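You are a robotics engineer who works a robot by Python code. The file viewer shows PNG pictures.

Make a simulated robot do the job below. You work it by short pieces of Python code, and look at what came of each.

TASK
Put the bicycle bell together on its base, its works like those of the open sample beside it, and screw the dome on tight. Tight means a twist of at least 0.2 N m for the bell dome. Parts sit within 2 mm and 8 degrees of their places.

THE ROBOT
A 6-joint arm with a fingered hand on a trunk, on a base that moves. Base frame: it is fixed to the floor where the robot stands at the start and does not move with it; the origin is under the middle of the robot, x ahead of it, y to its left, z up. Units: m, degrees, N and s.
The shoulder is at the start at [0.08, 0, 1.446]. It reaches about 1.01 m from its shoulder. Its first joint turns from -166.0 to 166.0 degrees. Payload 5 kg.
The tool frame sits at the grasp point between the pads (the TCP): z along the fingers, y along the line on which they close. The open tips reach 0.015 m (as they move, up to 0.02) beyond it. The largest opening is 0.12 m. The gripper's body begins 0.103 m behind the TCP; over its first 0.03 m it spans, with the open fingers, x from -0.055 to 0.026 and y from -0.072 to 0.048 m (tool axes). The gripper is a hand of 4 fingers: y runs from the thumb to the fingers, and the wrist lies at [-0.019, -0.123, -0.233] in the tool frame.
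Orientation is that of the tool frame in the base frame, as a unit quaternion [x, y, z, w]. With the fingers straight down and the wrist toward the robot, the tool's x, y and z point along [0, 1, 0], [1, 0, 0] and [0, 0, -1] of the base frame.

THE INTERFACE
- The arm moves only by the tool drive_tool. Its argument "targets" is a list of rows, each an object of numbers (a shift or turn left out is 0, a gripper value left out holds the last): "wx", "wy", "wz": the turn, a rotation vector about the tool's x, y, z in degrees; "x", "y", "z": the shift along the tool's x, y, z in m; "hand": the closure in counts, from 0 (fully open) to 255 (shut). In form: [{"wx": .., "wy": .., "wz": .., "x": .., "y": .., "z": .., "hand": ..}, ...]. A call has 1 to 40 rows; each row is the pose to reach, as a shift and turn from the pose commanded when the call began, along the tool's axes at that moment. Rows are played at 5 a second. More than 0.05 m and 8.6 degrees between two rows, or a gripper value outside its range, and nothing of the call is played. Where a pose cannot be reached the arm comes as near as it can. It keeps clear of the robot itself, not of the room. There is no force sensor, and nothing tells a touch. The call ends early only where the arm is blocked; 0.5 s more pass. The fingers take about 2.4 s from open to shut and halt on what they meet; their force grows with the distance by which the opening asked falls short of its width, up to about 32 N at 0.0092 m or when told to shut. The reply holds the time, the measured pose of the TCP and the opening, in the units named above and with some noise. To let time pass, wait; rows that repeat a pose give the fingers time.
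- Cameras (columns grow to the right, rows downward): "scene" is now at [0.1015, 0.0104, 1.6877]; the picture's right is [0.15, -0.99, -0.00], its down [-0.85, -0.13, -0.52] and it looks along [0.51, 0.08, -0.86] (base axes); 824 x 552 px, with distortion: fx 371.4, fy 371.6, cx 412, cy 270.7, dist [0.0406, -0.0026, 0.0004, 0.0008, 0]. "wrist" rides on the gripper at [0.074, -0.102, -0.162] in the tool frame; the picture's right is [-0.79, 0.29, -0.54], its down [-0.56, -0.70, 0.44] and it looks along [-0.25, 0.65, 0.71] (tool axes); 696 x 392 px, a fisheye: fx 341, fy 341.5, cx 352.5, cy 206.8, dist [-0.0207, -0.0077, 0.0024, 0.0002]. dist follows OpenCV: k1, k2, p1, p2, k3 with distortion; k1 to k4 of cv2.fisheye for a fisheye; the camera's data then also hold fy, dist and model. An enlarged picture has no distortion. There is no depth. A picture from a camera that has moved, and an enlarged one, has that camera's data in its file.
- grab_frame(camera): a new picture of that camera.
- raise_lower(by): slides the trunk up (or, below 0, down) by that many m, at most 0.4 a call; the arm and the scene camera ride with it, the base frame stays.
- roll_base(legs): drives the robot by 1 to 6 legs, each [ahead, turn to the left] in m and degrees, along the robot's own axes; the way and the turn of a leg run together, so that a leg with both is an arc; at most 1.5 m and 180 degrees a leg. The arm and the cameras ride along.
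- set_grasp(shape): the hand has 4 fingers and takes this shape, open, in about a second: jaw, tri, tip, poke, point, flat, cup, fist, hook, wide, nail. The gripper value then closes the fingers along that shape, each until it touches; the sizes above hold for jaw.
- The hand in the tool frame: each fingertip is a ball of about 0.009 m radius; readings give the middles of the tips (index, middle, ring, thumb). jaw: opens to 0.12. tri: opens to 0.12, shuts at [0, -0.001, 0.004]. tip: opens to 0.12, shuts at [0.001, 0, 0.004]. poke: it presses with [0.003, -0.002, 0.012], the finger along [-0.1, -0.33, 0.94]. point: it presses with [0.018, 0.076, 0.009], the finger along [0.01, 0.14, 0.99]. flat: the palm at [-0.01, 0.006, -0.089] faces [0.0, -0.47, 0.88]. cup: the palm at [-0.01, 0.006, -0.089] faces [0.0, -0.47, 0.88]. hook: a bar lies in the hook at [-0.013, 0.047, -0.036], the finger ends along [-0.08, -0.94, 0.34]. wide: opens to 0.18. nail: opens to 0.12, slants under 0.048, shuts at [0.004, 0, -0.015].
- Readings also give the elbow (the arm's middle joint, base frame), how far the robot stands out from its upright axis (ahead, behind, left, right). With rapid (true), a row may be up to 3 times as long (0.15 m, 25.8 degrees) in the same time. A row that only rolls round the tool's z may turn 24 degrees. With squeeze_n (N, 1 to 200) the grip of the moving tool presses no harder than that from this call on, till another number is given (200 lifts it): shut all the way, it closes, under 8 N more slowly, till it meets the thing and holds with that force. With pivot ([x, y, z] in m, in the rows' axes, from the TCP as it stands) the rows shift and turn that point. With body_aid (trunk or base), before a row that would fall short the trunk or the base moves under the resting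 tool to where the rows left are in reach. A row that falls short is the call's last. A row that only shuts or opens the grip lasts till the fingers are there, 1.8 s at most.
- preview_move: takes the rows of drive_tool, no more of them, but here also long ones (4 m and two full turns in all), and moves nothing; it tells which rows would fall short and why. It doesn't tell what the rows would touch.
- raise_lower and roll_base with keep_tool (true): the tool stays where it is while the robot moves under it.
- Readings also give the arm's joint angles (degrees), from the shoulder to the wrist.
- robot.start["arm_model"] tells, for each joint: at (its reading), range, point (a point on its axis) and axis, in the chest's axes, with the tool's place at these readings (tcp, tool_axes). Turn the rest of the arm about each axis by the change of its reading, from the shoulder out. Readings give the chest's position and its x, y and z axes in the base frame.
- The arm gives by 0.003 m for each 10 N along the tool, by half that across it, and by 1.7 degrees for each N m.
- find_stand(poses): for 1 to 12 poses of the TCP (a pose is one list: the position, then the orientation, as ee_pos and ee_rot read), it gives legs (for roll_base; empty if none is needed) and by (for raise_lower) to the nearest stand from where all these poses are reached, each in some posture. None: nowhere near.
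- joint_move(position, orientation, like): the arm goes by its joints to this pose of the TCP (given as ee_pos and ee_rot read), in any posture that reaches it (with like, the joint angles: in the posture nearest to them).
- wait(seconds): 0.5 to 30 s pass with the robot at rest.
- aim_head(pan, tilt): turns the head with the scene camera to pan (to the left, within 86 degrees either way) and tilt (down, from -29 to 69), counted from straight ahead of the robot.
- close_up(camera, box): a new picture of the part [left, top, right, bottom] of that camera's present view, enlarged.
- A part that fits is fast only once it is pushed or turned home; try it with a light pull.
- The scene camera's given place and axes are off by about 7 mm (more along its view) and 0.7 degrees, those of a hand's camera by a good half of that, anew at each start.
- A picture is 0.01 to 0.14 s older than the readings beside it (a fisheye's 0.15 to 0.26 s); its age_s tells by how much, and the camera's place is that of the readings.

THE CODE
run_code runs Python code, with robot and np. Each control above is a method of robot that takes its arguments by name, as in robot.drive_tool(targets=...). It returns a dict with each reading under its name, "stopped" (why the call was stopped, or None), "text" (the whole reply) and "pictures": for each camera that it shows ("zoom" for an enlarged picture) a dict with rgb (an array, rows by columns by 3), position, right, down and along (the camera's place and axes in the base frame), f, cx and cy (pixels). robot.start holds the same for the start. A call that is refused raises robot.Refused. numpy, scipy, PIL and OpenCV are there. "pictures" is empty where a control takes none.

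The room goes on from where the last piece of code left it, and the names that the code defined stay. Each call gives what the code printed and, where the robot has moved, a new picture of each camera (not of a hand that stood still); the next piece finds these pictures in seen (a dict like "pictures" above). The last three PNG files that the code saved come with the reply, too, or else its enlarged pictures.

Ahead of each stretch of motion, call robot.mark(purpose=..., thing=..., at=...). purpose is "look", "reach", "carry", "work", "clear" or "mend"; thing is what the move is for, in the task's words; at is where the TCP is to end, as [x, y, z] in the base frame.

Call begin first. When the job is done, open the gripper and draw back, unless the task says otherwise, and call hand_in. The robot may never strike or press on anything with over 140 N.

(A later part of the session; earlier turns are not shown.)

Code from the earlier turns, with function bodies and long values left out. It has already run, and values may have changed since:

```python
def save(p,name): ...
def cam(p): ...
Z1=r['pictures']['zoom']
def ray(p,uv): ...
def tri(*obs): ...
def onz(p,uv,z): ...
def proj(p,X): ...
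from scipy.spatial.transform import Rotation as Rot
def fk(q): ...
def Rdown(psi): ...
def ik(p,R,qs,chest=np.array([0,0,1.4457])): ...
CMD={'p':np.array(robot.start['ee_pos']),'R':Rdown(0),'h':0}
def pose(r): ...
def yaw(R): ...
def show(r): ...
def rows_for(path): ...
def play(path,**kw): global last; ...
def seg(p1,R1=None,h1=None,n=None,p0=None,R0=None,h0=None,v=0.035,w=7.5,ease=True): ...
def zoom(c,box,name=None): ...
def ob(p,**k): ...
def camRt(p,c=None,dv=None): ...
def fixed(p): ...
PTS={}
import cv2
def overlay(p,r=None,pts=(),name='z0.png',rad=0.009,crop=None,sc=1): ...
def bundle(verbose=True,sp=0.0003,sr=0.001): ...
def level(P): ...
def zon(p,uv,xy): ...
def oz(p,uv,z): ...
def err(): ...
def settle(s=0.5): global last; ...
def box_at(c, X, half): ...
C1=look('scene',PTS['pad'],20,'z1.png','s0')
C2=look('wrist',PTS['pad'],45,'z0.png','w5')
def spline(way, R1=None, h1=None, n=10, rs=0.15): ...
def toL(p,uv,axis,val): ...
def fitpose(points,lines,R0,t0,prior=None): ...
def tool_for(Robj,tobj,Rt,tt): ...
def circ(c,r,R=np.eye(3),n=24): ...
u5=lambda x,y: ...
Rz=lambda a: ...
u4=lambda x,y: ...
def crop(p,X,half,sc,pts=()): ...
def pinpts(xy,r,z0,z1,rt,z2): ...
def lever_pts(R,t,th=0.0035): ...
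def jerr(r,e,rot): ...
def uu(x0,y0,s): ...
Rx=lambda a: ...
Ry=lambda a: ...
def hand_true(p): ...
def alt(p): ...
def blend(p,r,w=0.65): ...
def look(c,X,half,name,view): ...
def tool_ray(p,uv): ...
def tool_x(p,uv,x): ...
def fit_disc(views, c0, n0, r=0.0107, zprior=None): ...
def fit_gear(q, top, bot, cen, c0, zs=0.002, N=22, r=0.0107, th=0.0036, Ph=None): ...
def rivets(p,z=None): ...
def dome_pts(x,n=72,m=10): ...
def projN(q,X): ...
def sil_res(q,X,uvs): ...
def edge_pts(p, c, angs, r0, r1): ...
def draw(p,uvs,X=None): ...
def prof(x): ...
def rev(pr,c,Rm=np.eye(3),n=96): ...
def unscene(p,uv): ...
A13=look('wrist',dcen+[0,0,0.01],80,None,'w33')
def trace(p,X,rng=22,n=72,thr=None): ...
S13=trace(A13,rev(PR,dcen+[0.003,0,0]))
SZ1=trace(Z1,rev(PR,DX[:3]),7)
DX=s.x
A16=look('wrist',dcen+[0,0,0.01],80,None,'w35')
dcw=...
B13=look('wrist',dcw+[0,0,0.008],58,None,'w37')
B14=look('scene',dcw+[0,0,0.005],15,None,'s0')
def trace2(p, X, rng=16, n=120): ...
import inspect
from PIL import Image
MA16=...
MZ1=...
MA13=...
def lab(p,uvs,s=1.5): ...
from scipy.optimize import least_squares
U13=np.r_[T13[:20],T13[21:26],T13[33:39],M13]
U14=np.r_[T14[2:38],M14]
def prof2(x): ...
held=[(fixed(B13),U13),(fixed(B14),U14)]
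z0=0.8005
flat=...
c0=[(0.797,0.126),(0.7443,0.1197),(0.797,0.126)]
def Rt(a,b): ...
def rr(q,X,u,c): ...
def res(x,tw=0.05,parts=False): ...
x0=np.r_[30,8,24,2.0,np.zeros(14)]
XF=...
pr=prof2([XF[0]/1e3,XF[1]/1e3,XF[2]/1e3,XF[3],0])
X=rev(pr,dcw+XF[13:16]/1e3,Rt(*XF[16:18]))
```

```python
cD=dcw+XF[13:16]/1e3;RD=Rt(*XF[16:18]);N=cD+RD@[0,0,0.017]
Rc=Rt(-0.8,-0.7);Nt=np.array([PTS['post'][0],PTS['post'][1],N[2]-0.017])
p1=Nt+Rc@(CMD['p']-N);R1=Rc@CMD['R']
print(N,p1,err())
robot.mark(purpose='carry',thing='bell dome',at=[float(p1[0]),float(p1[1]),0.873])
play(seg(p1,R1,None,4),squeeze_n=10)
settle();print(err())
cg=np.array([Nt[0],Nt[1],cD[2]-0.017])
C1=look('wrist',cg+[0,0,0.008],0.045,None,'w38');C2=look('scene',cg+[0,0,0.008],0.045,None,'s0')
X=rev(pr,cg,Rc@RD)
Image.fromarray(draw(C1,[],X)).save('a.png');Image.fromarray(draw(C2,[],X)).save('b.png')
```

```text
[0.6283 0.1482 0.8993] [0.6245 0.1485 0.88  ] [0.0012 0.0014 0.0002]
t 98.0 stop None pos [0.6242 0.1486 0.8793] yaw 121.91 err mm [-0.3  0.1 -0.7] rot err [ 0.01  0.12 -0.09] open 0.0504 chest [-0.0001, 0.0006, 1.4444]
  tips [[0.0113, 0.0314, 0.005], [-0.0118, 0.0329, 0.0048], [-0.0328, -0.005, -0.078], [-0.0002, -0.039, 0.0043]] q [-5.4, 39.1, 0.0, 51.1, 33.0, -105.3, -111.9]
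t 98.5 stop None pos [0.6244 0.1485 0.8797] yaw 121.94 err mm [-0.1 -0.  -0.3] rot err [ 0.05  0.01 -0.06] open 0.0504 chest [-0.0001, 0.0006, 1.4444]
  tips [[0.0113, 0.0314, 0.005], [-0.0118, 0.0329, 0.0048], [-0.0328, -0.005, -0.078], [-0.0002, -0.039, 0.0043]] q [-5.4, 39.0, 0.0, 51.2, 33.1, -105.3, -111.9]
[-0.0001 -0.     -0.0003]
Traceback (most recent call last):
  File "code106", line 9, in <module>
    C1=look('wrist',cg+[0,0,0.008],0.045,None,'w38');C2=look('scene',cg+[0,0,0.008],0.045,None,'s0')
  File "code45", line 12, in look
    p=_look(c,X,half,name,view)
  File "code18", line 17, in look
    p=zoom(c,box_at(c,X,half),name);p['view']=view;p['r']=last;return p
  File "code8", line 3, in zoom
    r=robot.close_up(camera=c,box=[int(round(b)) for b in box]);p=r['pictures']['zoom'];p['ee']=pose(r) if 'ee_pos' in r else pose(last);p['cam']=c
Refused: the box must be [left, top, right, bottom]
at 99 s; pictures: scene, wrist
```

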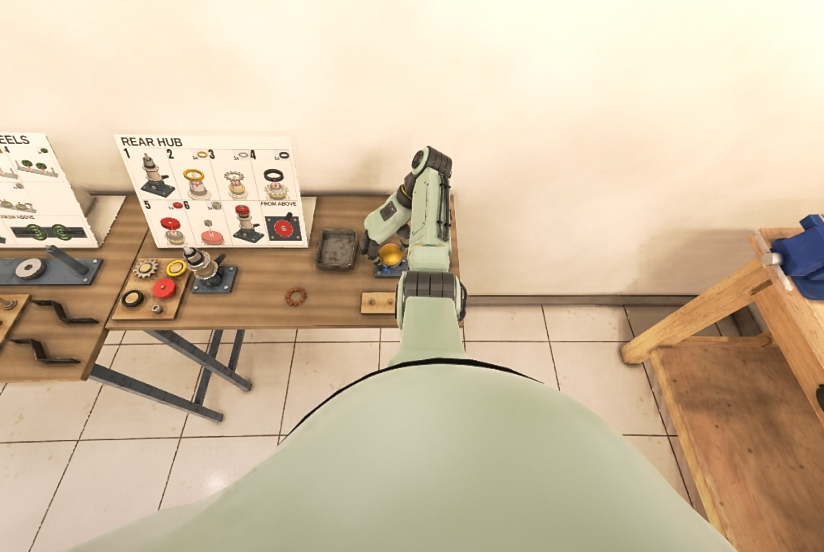

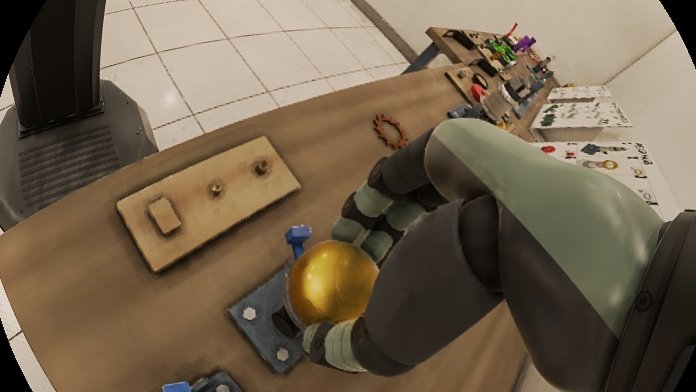

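```python
C1=look('wrist',cg+[0,0,0.008],62,None,'w38');C2=look('scene',cg+[0,0,0.008],26,None,'s0')
C3=look('wrist',np.array([0.612,0.135,0.83]),100,None,'w38');C4=look('scene',np.array([0.612,0.148,0.83]),30,None,'s0')
X=rev(pr,cg,Rc@RD)
Image.fromarray(draw(C1,[],X)).save('a.png');Image.fromarray(draw(C2,[],X)).save('b.png')
def marks(p,names,s=1.5):
    im=cv2.resize(p['rgb'],None,fx=s,fy=s,interpolation=cv2.INTER_CUBIC);q=fixed(p)
    for n in names:
        v=proj(q,PTS[n]);c=(int((v[0]+.5)*s),int((v[1]+.5)*s));cv2.drawMarker(im,c,(255,0,255),cv2.MARKER_CROSS,9,1);print(n,c)
    return im
Image.fromarray(marks(C3,['b1','b2','b3','lpin'])).save('c.png')
```

```text
b1 (721, 326)
b2 (430, 559)
b3 (574, 755)
lpin (708, 365)
at 99 s; pictures: a.png, b.png, c.png
```

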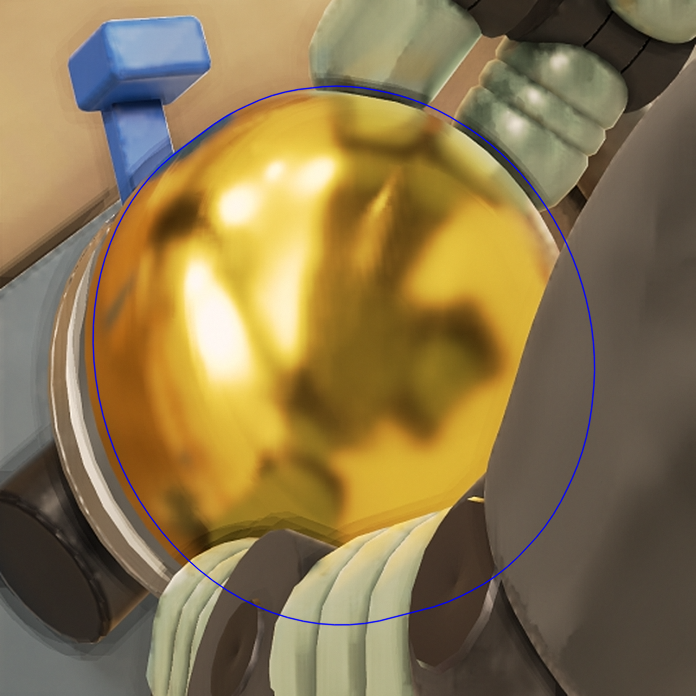

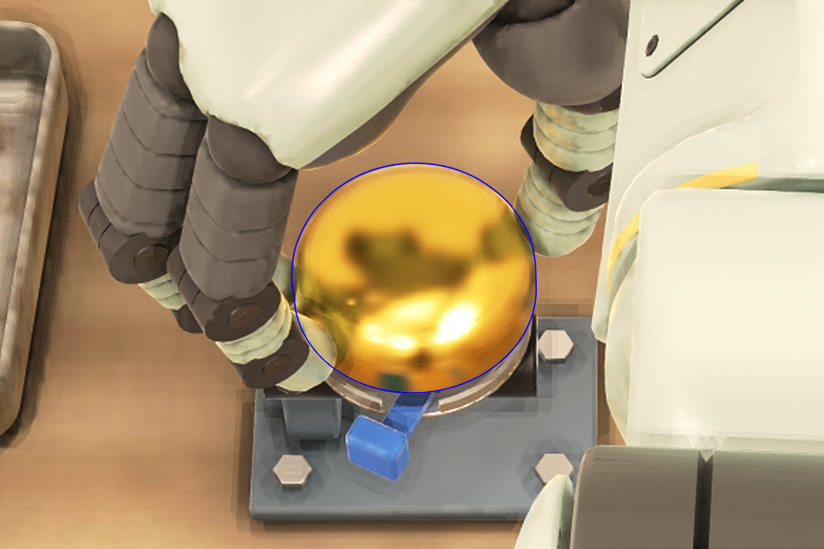

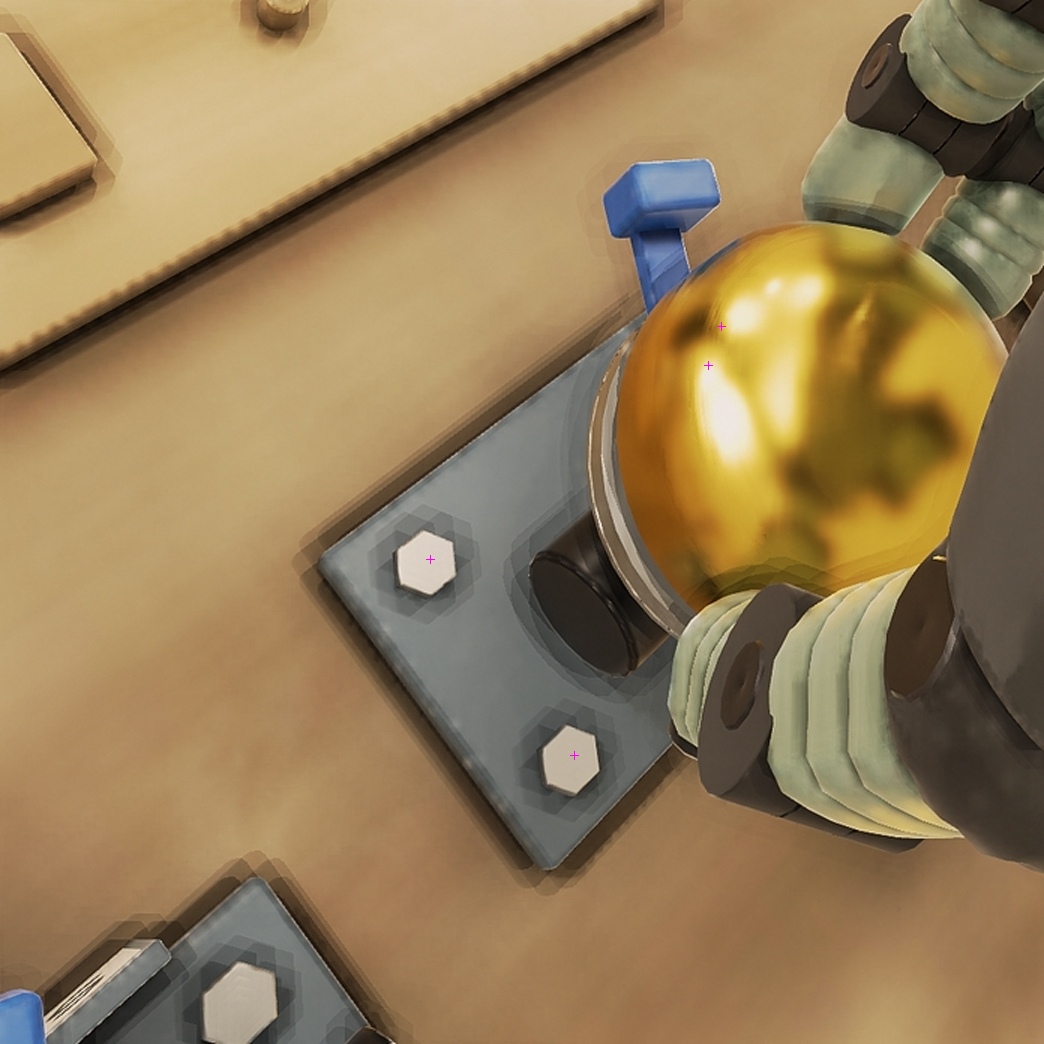

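```python
def blob(p,uv,r,thr=None):
    g=p['rgb'].astype(float).mean(2);x,y=int(round(uv[0])),int(round(uv[1]));w=g[y-r:y+r+1,x-r:x+r+1]
    t=(np.percentile(w,90)+np.percentile(w,15))/2 if thr is None else thr
    n,l=cv2.connectedComponents((w>t).astype(np.uint8));m=l==l[r,r];yy,xx=np.nonzero(m);return np.array([xx.mean()+x-r,yy.mean()+y-r])
f=uu(0,0,1.5)
b2=blob(C3,f(425.5,563),30);b3=blob(C3,f(570.5,761),30);print(b2,b3,f(425.5,563),f(570.5,761))
ob(C3,b2=b2,b3=b3);bundle(False)
print({k:np.round(PTS[k],4) for k in ('b1','b2','b3','post')})
print([np.round(proj(fixed(C3),PTS[k]),1) for k in ('b2','b3')])
print('scene bolts pred',[np.round(proj(fixed(C2),PTS[k]),1) for k in ('b1','b2','b3')],blob(C2,(292,470),26),blob(C2,(555,345),22))
X=rev(pr,cg,Rc@RD)
TC1=trace2(C1,X);TC2=trace2(C2,X,rng=8)
Image.fromarray(lab(C1,TC1)).save('a.png');Image.fromarray(draw(C1,[],X)).save('b.png')
C5=look('scene',cg+[0,0,0.008],16,None,'s0');Image.fromarray(draw(C5,[],X)).save('c.png')
```

```text
[283.6887 374.6863] [380.1308 506.0355] (283.5, 375.1666666666667) (380.1666666666667, 507.1666666666667)
cost 69.73319000721928 wrist [ 3.8308 -0.3061  1.2166] [ 0.5527 -0.139  -0.2483] sd [0.4483 0.4479 0.6503] 
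scene [-4.2859 -7.824  -0.0149] [-0.5578  0.1703  0.0084]
worst [('known', 's0', array([ 0.88, -0.53])), ('post', 'w3', array([ 0.03, -0.58])), ('gpin', 'w0', array([-0.1 , -0.52])), ('post', 'w0', array([ 0.12, -0.5 ])), ('spad', 's0', array([-0.01, -0.5 ])), ('known', 'w3', array([0.43, 0.33]))]
[('known', 'w3', array([0.43, 0.33])), ('known', 's0', array([ 0.88, -0.53])), ('known', 's0', array([0.04, 0.18]))]
{'b1': array([0.6032, 0.1789, 0.8091]), 'b2': array([0.6135, 0.1116, 0.809 ]), 'b3': array([0.6509, 0.1172, 0.8093]), 'post': array([0.6271, 0.1481, 0.8784])}
[array([284.4, 374.7]), array([380.1, 505.5])]
scene bolts pred [array([292.2, 469. ]), array([554.2, 468.2]), array([555.6, 344.3])] [291.8753 469.0871] [553.7765 344.2435]
at 99 s; pictures: a.png, b.png, c.png
```

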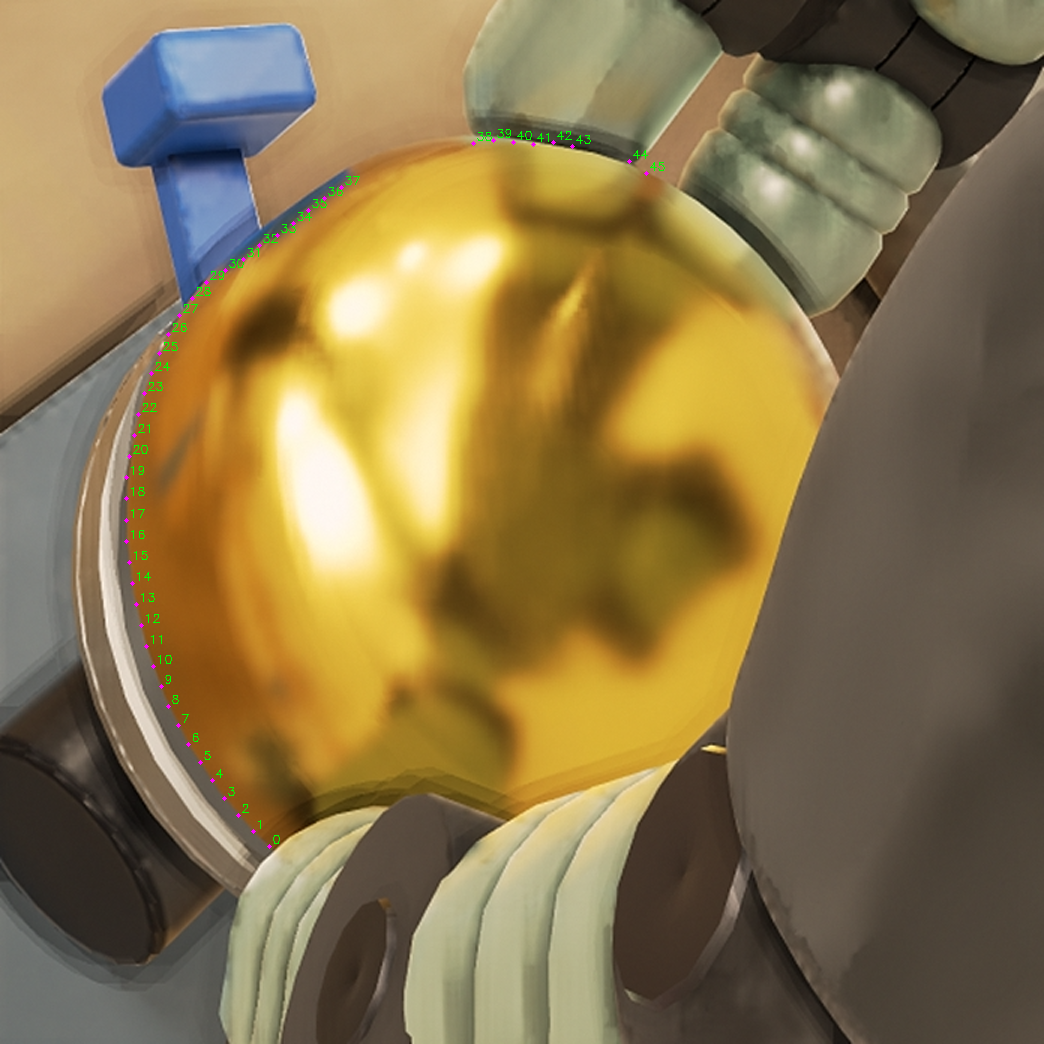

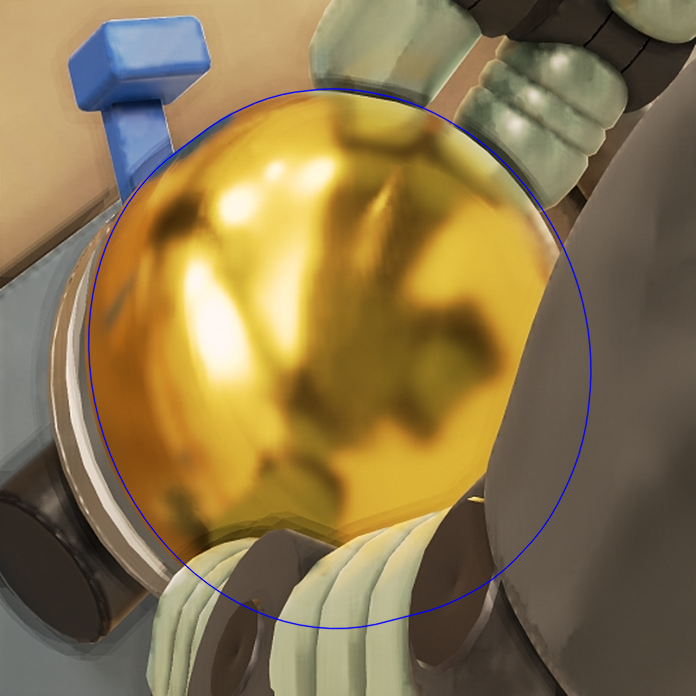

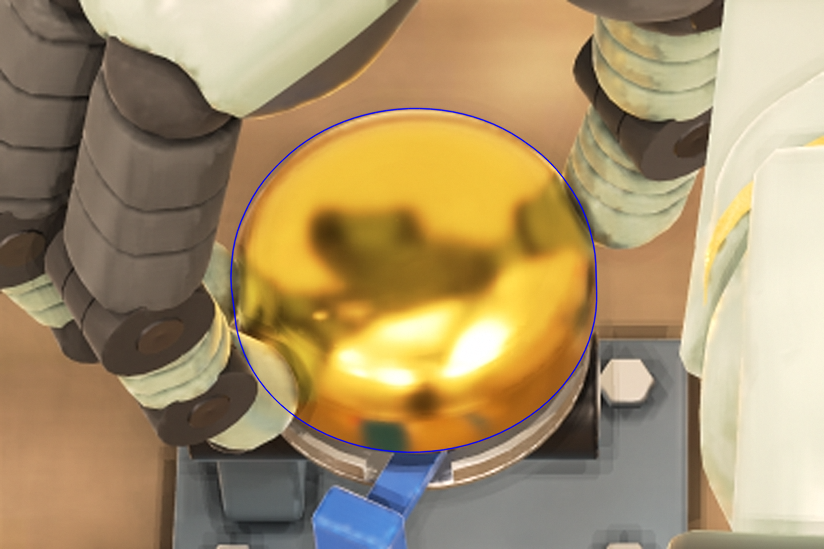

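```python
def fitc(views,c,Rm,free=(0,1,2)):
    def r(x):
        cc=c.copy();cc[list(free)]+=x/1e3
        return np.concatenate([rr(fixed(p),rev(pr,cc,Rm),u,cc) for p,u in views])
    s=least_squares(r,np.zeros(len(free)),loss='soft_l1',f_scale=0.1,jac='3-point');cc=c.copy();cc[list(free)]+=s.x/1e3
    return cc,float(np.median(abs(s.fun)))
TC5=trace2(C5,X,rng=10)
f=uu(0,0,1.5);Uc=np.r_[TC1[:27],[f(490,135),f(420,143),f(630,158),f(740,225),f(822,340)]]
cc,m=fitc([(C1,Uc),(C5,TC5[TC5[:,1]>380])],cg,Rc@RD);print(cc,cc-cg,m)
d=np.clip(cg-cc,-0.0007,0.0007);d[2]=-0.006
play(seg(CMD['p']+d,None,None,4,ease=False))
settle();print(err())
C6=look('scene',cg+[0,0,0.008],16,None,'s0');C7=look('wrist',cg+[0,0,0.002],62,None,'w39')
X=rev(pr,cg+[0,0,-0.006],Rc@RD)
Image.fromarray(draw(C6,[],X)).save('a.png');Image.fromarray(draw(C7,[],X)).save('b.png')
```

```text
[0.627  0.1478 0.8651] [-0.0001 -0.0003 -0.0002] 0.1209505998602408
t 99.4 stop None pos [0.6269 0.1508 0.8761] yaw 121.91 err mm [2.3 1.9 2.1] rot err [ 0.12  0.15 -0.09] open 0.0508 chest [-0.0009, -0.0002, 1.4453]
  tips [[0.0113, 0.0314, 0.005], [-0.0118, 0.0329, 0.0048], [-0.0328, -0.005, -0.078], [-0.0002, -0.039, 0.0043]] q [-5.4, 39.3, 0.0, 50.0, 33.1, -104.5, -112.5]
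t 99.9 stop None pos [0.6269 0.1509 0.8761] yaw 121.91 err mm [2.3 2.  2.1] rot err [ 0.12  0.15 -0.09] open 0.0508 chest [-0.0009, -0.0002, 1.4453]
  tips [[0.0113, 0.0314, 0.005], [-0.0118, 0.0329, 0.0048], [-0.0328, -0.005, -0.078], [-0.0002, -0.039, 0.0043]] q [-5.4, 39.3, 0.0, 50.0, 33.1, -104.5, -112.5]
[0.0023 0.002  0.0021]
at 100 s; pictures: scene, wrist, a.png, b.png
```

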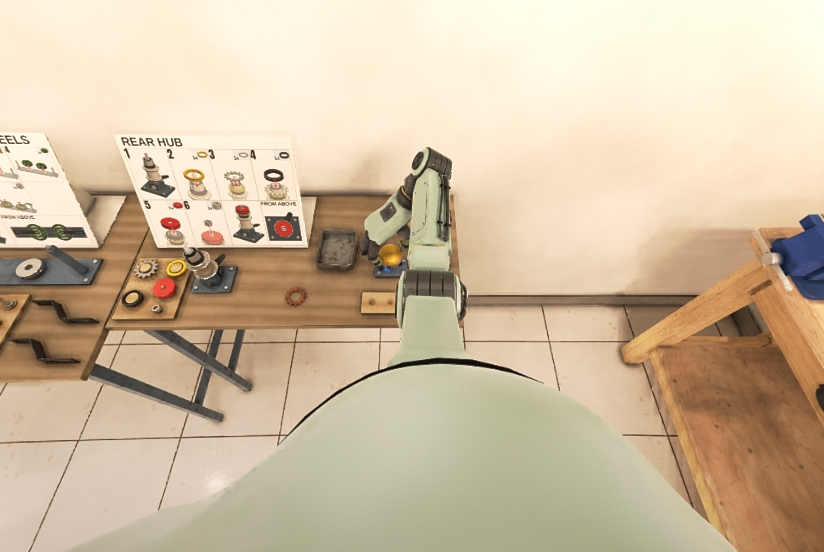

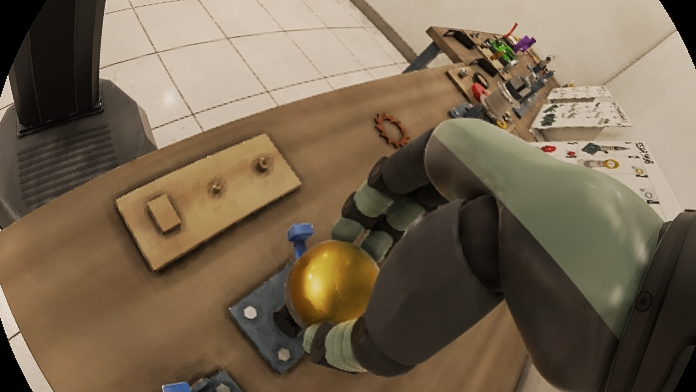

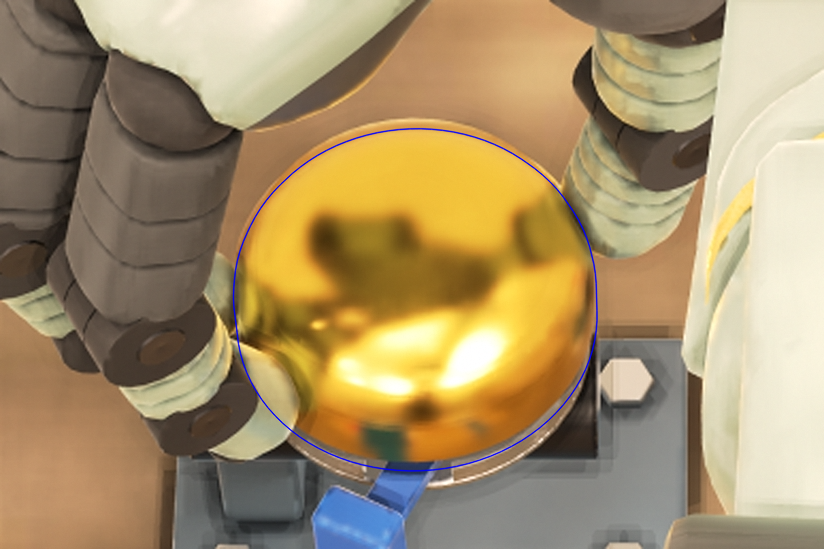

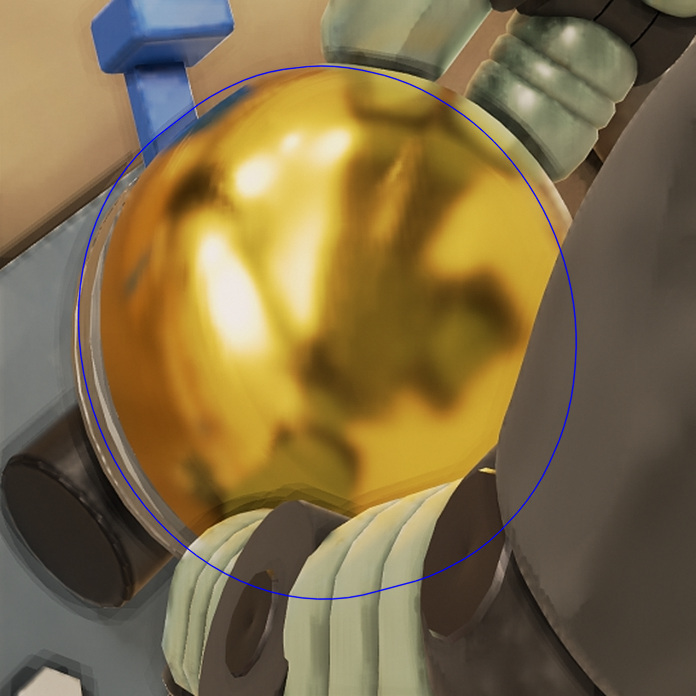

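```python
def reg(view):
    p=look('wrist',np.array([0.612,0.135,0.83]),100,None,view);q=fixed(p);d={}
    for k in ('b2','b3'):
        v=proj(q,PTS[k]);b=blob(p,v,34);d[k]=b;print(k,np.round(v,1),np.round(b,1))
    return p,d
C8,d=reg('w39');ob(C8,**d)
import io,contextlib
def qb():
    with contextlib.redirect_stdout(io.StringIO()): bundle(False)
qb()
X=rev(pr,cg+[0,0,-0.003],Rc@RD)
TC7=trace2(C7,X,rng=20);TC6=trace2(C6,X,rng=12)
Image.fromarray(lab(C7,TC7)).save('a.png');Image.fromarray(lab(C6,TC6)).save('b.png');Image.fromarray(marks(C8,['b2','b3'])).save('c.png')
```

```text
b2 [278.  364.5] [283.6 364.5]
b3 [375.4 497.1] [380.9 497.3]
b2 (425, 547)
b3 (571, 746)
at 100 s; pictures: a.png, b.png, c.png
```

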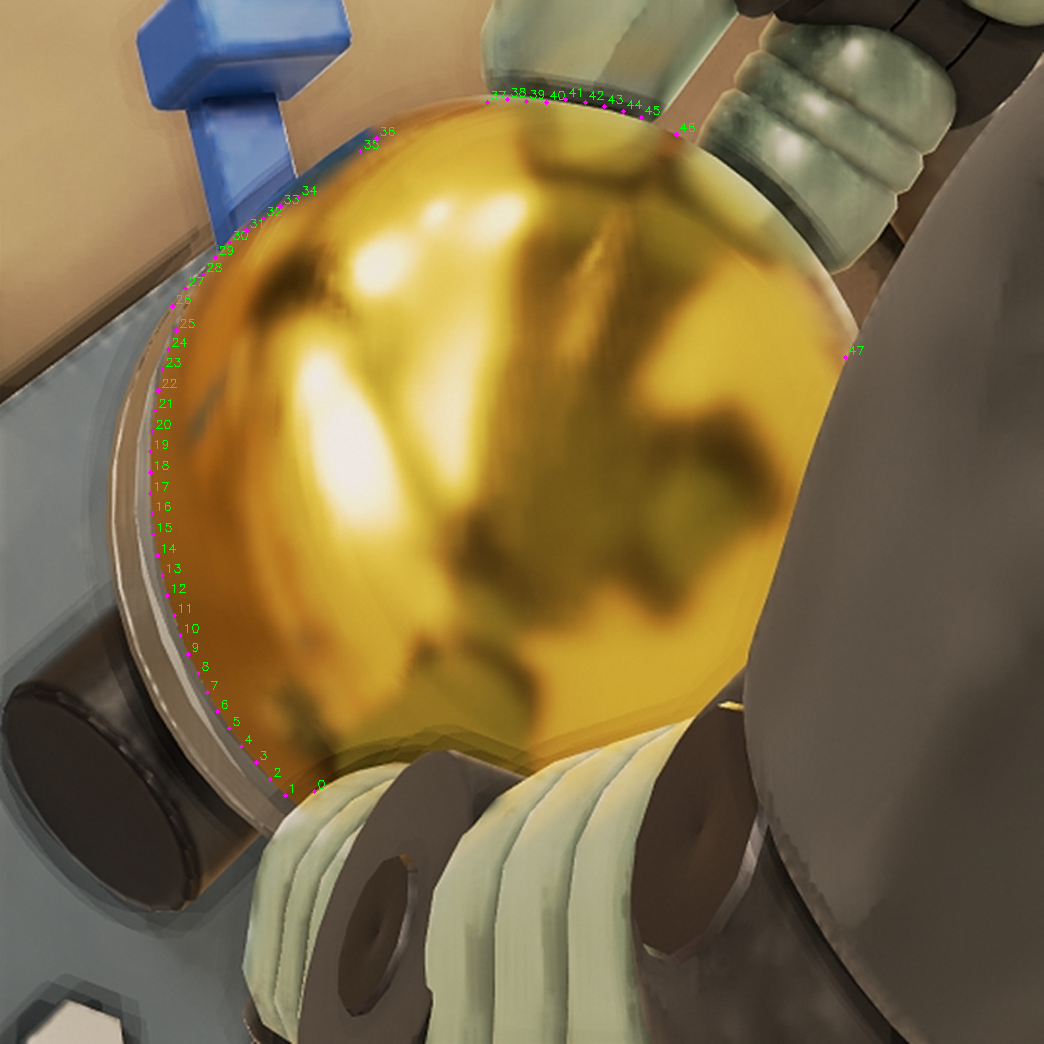

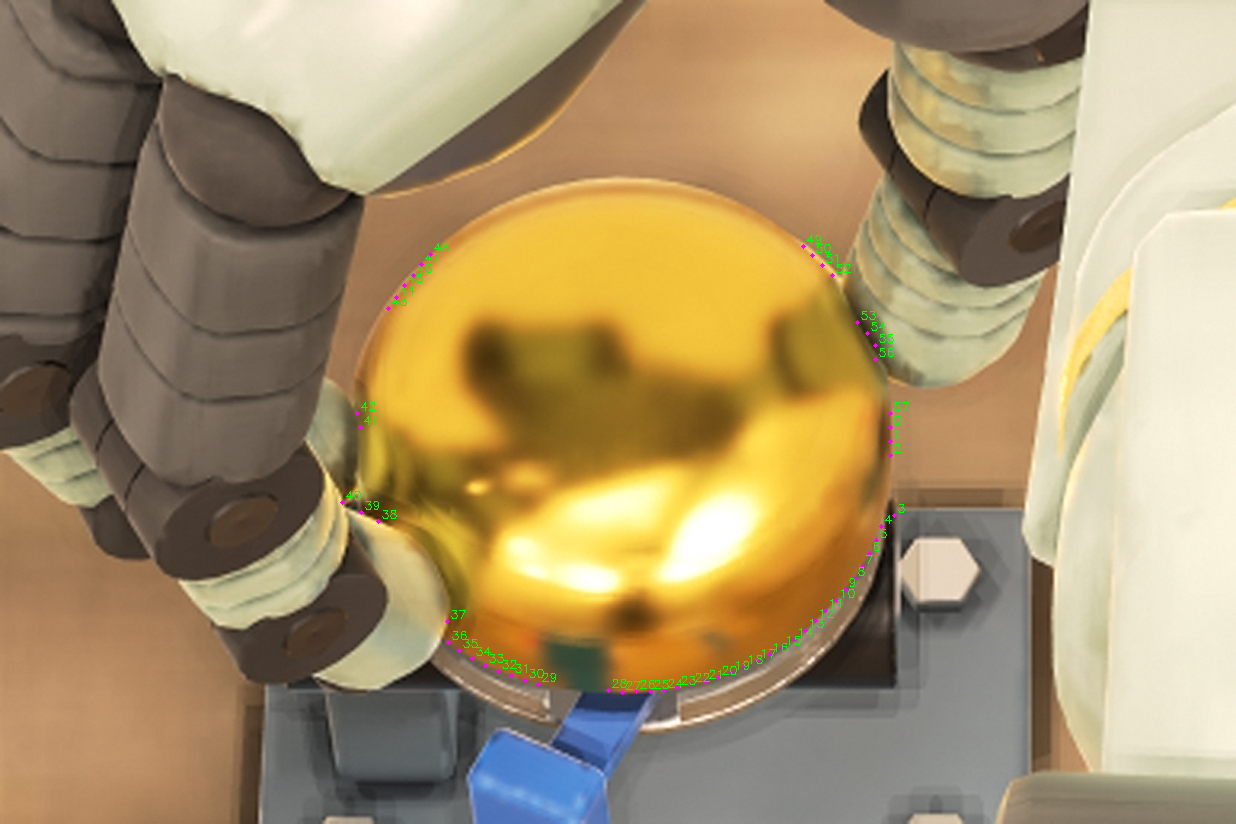

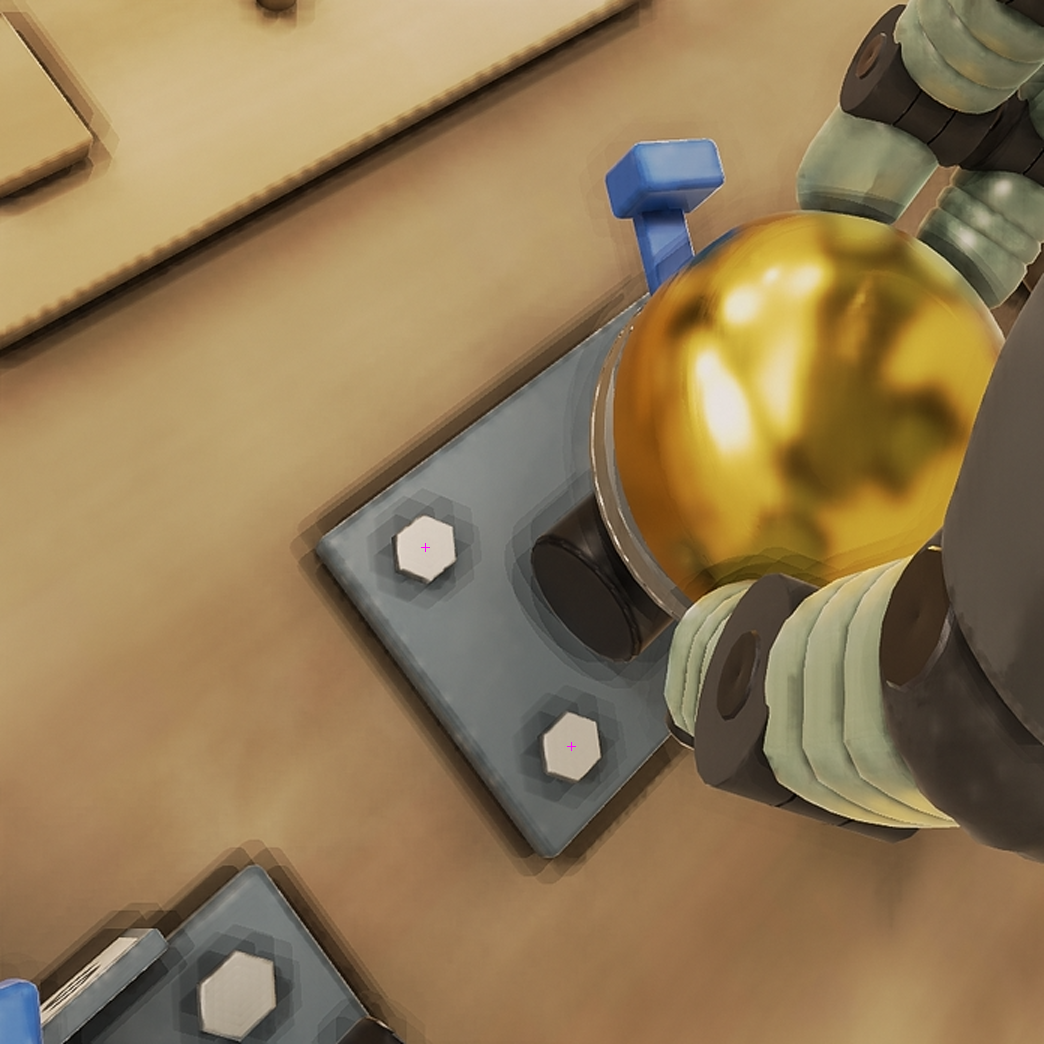

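```python
f=uu(0,0,1.5)
U7=np.r_[TC7[1:26],[f(440,107),f(520,95),f(600,101),f(660,122),f(760,190),f(830,272),f(855,325)]]
U6=np.r_[TC6[[1,2]],TC6[5:37],[f(625,177),f(540,188),f(710,190),f(470,220),f(780,225),f(385,305),f(845,285),f(360,370)]]
def fit5(views,c,tw=0.03):
    def r(x):
        cc=c+x[:3]/1e3
        return np.concatenate([rr(fixed(p),rev(pr,cc,Rt(*x[3:])),u,cc) for p,u in views]+[x[3:]*tw])
    s=least_squares(r,np.zeros(5),loss='soft_l1',f_scale=0.1,jac='3-point');cc=c+s.x[:3]/1e3
    print('bottom',np.round(cc,4),'tilt',np.round(s.x[3:],2),'nut-post mm',np.round((cc+Rt(*s.x[3:])@[0,0,0.017]-PTS['post'])*1e3,2),'med',round(float(np.median(abs(s.fun))),3))
    return cc,Rt(*s.x[3:])
c7,R7=fit5([(C7,U7),(C6,U6)],cg)
print(fitc([(C7,U7),(C6,U6)],cg,np.eye(3)))
X=rev(pr,c7,R7)
Image.fromarray(draw(C6,U6,X)).save('a.png');Image.fromarray(draw(C7,U7,X)).save('b.png')
print(hand_true(C7)[0],hand_true(C1)[0],CMD['p'])
```

```text
bottom [0.6276 0.1488 0.8615] tilt [ 1.12 -0.42] nut-post mm [0.32 0.22 0.09] med 0.072
(array([0.6275, 0.1485, 0.8615]), 0.08845600615304929)
[0.6257 0.1503 0.8757] [0.6252 0.1493 0.88  ] [0.6246 0.1489 0.874 ]
at 100 s; pictures: a.png, b.png
```

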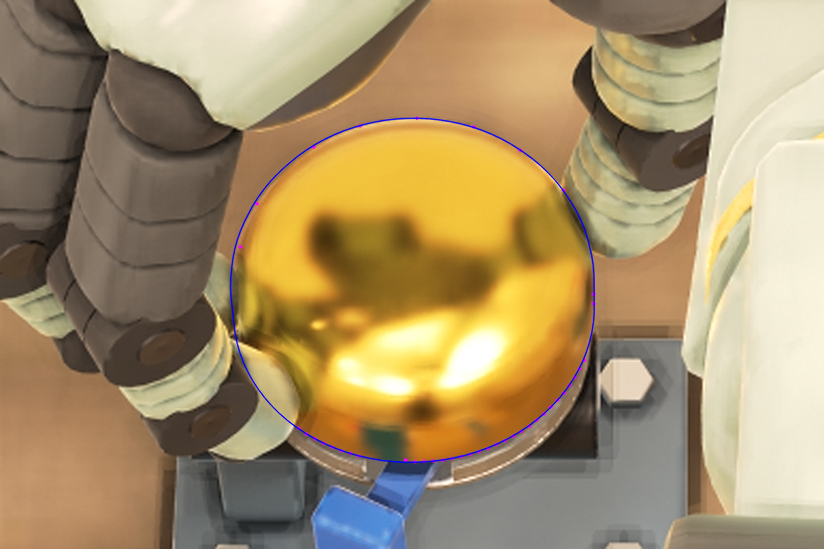

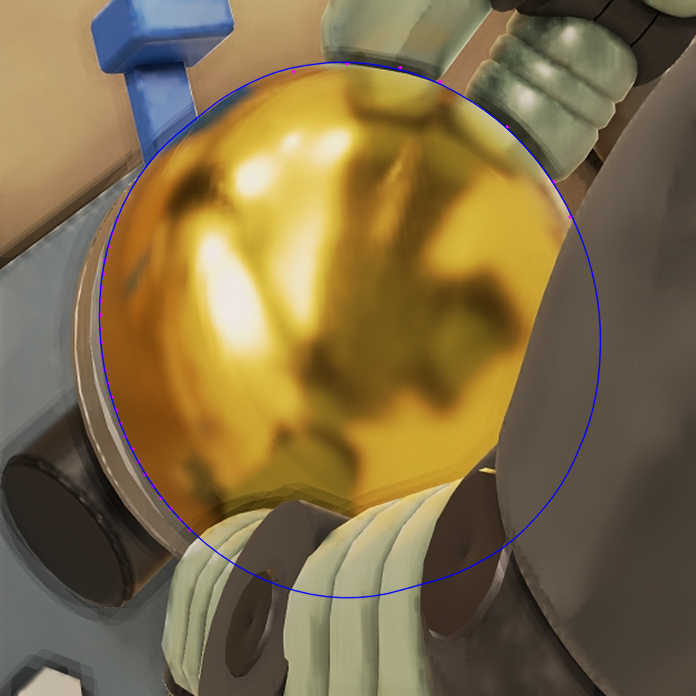

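```python
off=np.array([-0.0005,-0.0025,0.0])
A0=CMD['p']+CMD['R']@off;A1=np.array([0.6267,0.1476,A0[2]-0.0003]);R0=CMD['R'].copy();n=13;path=[]
for i in range(1,n+1):
    t=i/n;t=0.65*t+0.35*(3*t*t-2*t**3);R=Rz(-93*t)@R0;path.append((A0+(A1-A0)*t-R@off,R,None))
print(robot.preview_move(targets=rows_for(path))['text'])
print(A0,np.round(path[-1][0],4),yaw(path[-1][1]))
```

```text
every row is in reach
fingertips at the last pose, as now bent (base frame): [[0.651, 0.175, 0.868], [0.663, 0.157, 0.868], [0.642, 0.12, 0.952], [0.595, 0.131, 0.87]]
[0.6264 0.147  0.874 ] [0.6286 0.1492 0.8737] 28.998445757670197
at 100 s; pictures: scene, wrist
```

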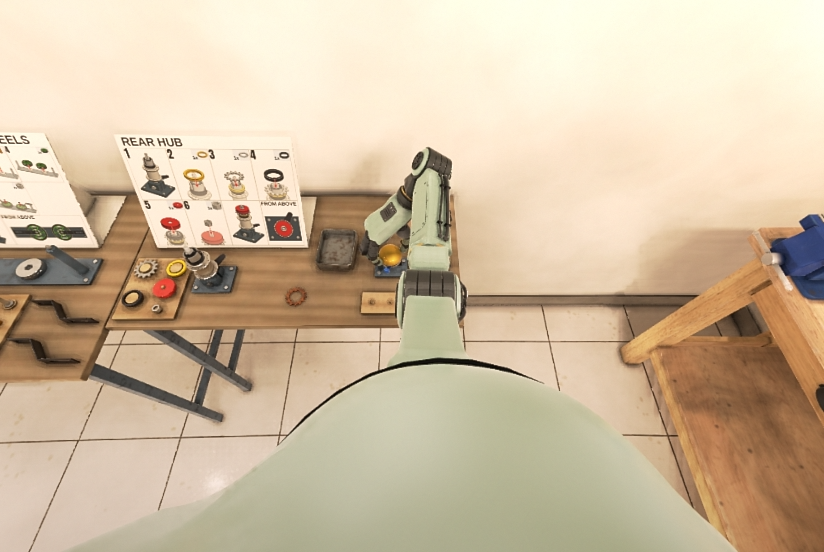

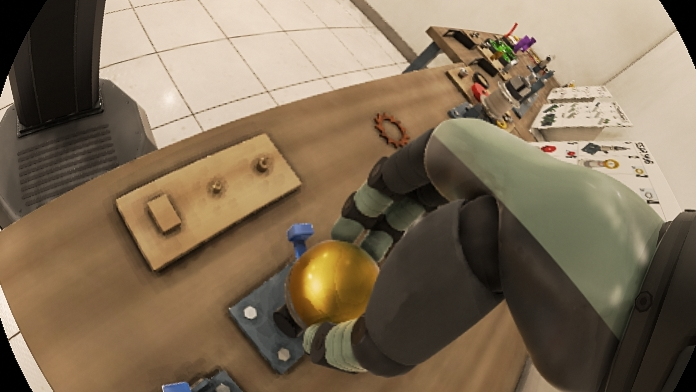

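```python
robot.mark(purpose='work',thing='bell dome',at=[float(v) for v in path[-1][0]])
play(path,squeeze_n=10)
print(err())
D1=look('scene',c7+[0,0,0.008],16,None,'s0');D2=look('wrist',c7+[0,0,0.005],62,None,'w40');D3=look('wrist',np.array([0.612,0.145,0.83]),100,None,'w40')
X=rev(pr,c7,R7)
Image.fromarray(draw(D1,[],X)).save('a.png');Image.fromarray(draw(D2,[],X)).save('b.png');Image.fromarray(marks(D3,['b1','b2','b3'])).save('c.png')
```

```text
t 102.9 stop None pos [0.6289 0.1494 0.8747] yaw 28.82 err mm [0.3 0.2 1. ] rot err [ 0.34 -0.25 -0.18] open 0.051 chest [-0.001, -0.0001, 1.4453]
  tips [[0.0107, 0.0316, 0.0044], [-0.0118, 0.0329, 0.0048], [-0.0328, -0.005, -0.078], [-0.0003, -0.0398, 0.0039]] q [-9.4, 12.1, 0.0, 93.8, 12.0, -71.7, -19.8]
[0.0003 0.0002 0.001 ]
b1 (360, 374)
b2 (635, 708)
b3 (775, 537)
at 103 s; pictures: scene, wrist, a.png, b.png, c.png
```

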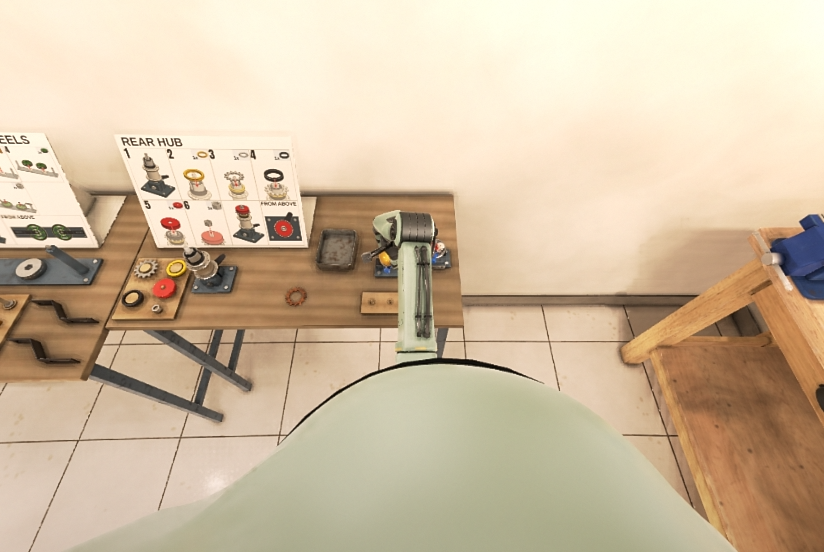

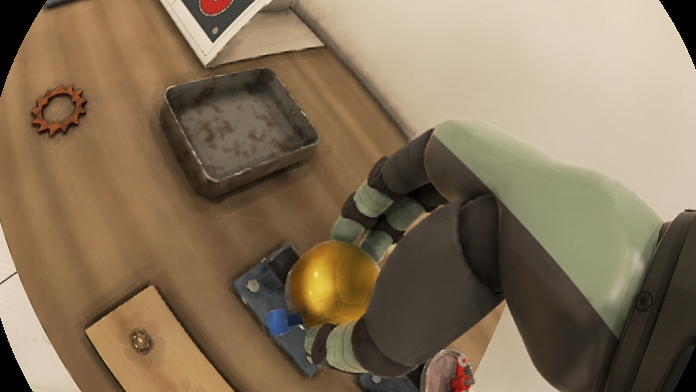

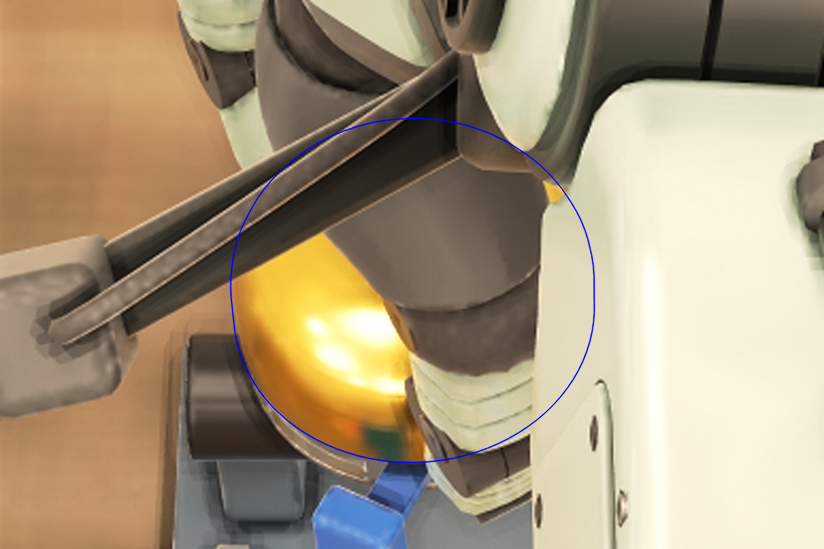

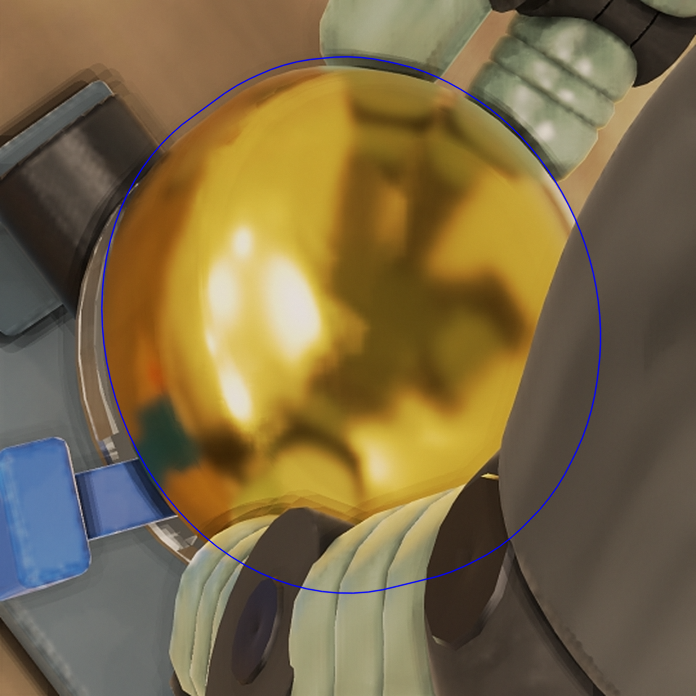

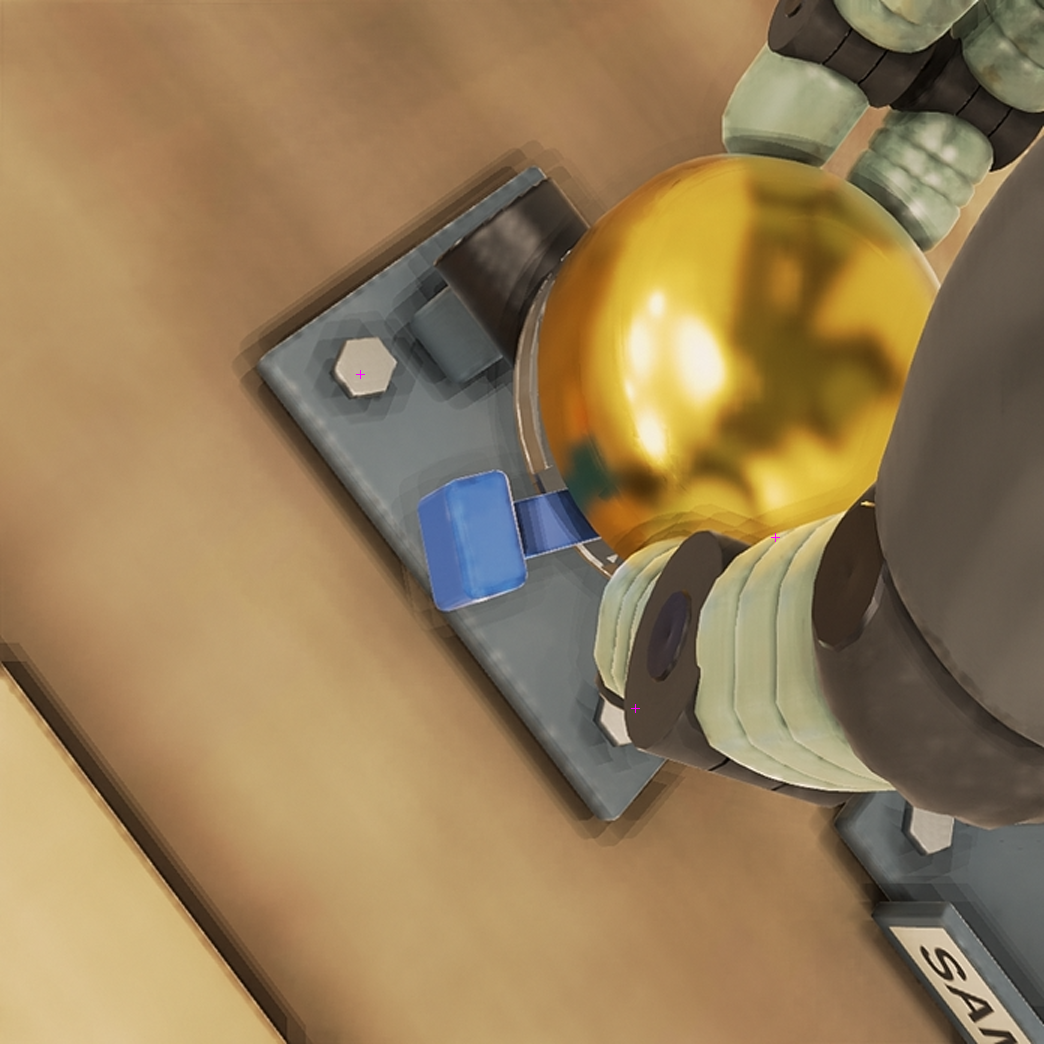

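```python
AX=np.array([0.6267,0.1476])
def at(psi,z): 
    R=Rdown(psi);return np.r_[AX,z]-R@off,R
def arc(psi1,z1,n,h=None):
    R0=CMD['R'];A0=CMD['p']+R0@off;p0=yaw(R0);tl=Rot.from_matrix(Rdown(p0).T@R0).as_rotvec();out=[]
    for i in range(1,n+1):
        t=i/n;t=0.65*t+0.35*(3*t*t-2*t**3);R=Rdown(p0+(psi1-p0)*t)@Rot.from_rotvec(tl*(1-t)).as_matrix()
        out.append((A0+(np.r_[AX,z1]-A0)*t-R@off,R,h))
    return out
path=[(CMD['p'],CMD['R'],105)]+arc(124,0.8737,14,105)
print(robot.preview_move(targets=rows_for(path))['text'])
robot.mark(purpose='work',thing='bell dome',at=[float(v) for v in path[-1][0]])
play(path)
E1=look('scene',c7+[0,0,0.008],16,None,'s0');E2=look('wrist',c7+[0,0,0.005],62,None,'w41');E3,d=reg('w41')
X=rev(pr,c7,R7)
Image.fromarray(draw(E1,[],X)).save('a.png');Image.fromarray(draw(E2,[],X)).save('b.png');Image.fromarray(marks(E3,['b1','b2','b3'])).save('c.png')
```

```text
every row is in reach
fingertips at the last pose, as now bent (base frame): [[0.599, 0.171, 0.869], [0.616, 0.184, 0.869], [0.655, 0.165, 0.952], [0.648, 0.117, 0.87]]
t 107.3 stop None pos [0.6262 0.1497 0.8734] yaw 124.19 err mm [ 1.3  0.3 -0.3] rot err [ 0.18 -0.19  0.19] open 0.071 chest [0.0008, 0.0005, 1.4451]
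  tips [[0.0124, 0.044, 0.0049], [-0.0122, 0.0441, 0.0042], [-0.0327, -0.0087, -0.0667], [-0.0005, -0.0456, 0.0042]] q [-5.3, 40.5, 0.0, 47.1, 33.1, -104.7, -115.2]
b2 [276.1 362.9] [276.4 371. ]
b3 [369.9 501.5] [376.2 506.2]
b1 (717, 321)
b2 (414, 545)
b3 (555, 753)
at 107 s; pictures: scene, wrist, a.png, b.png, c.png
```

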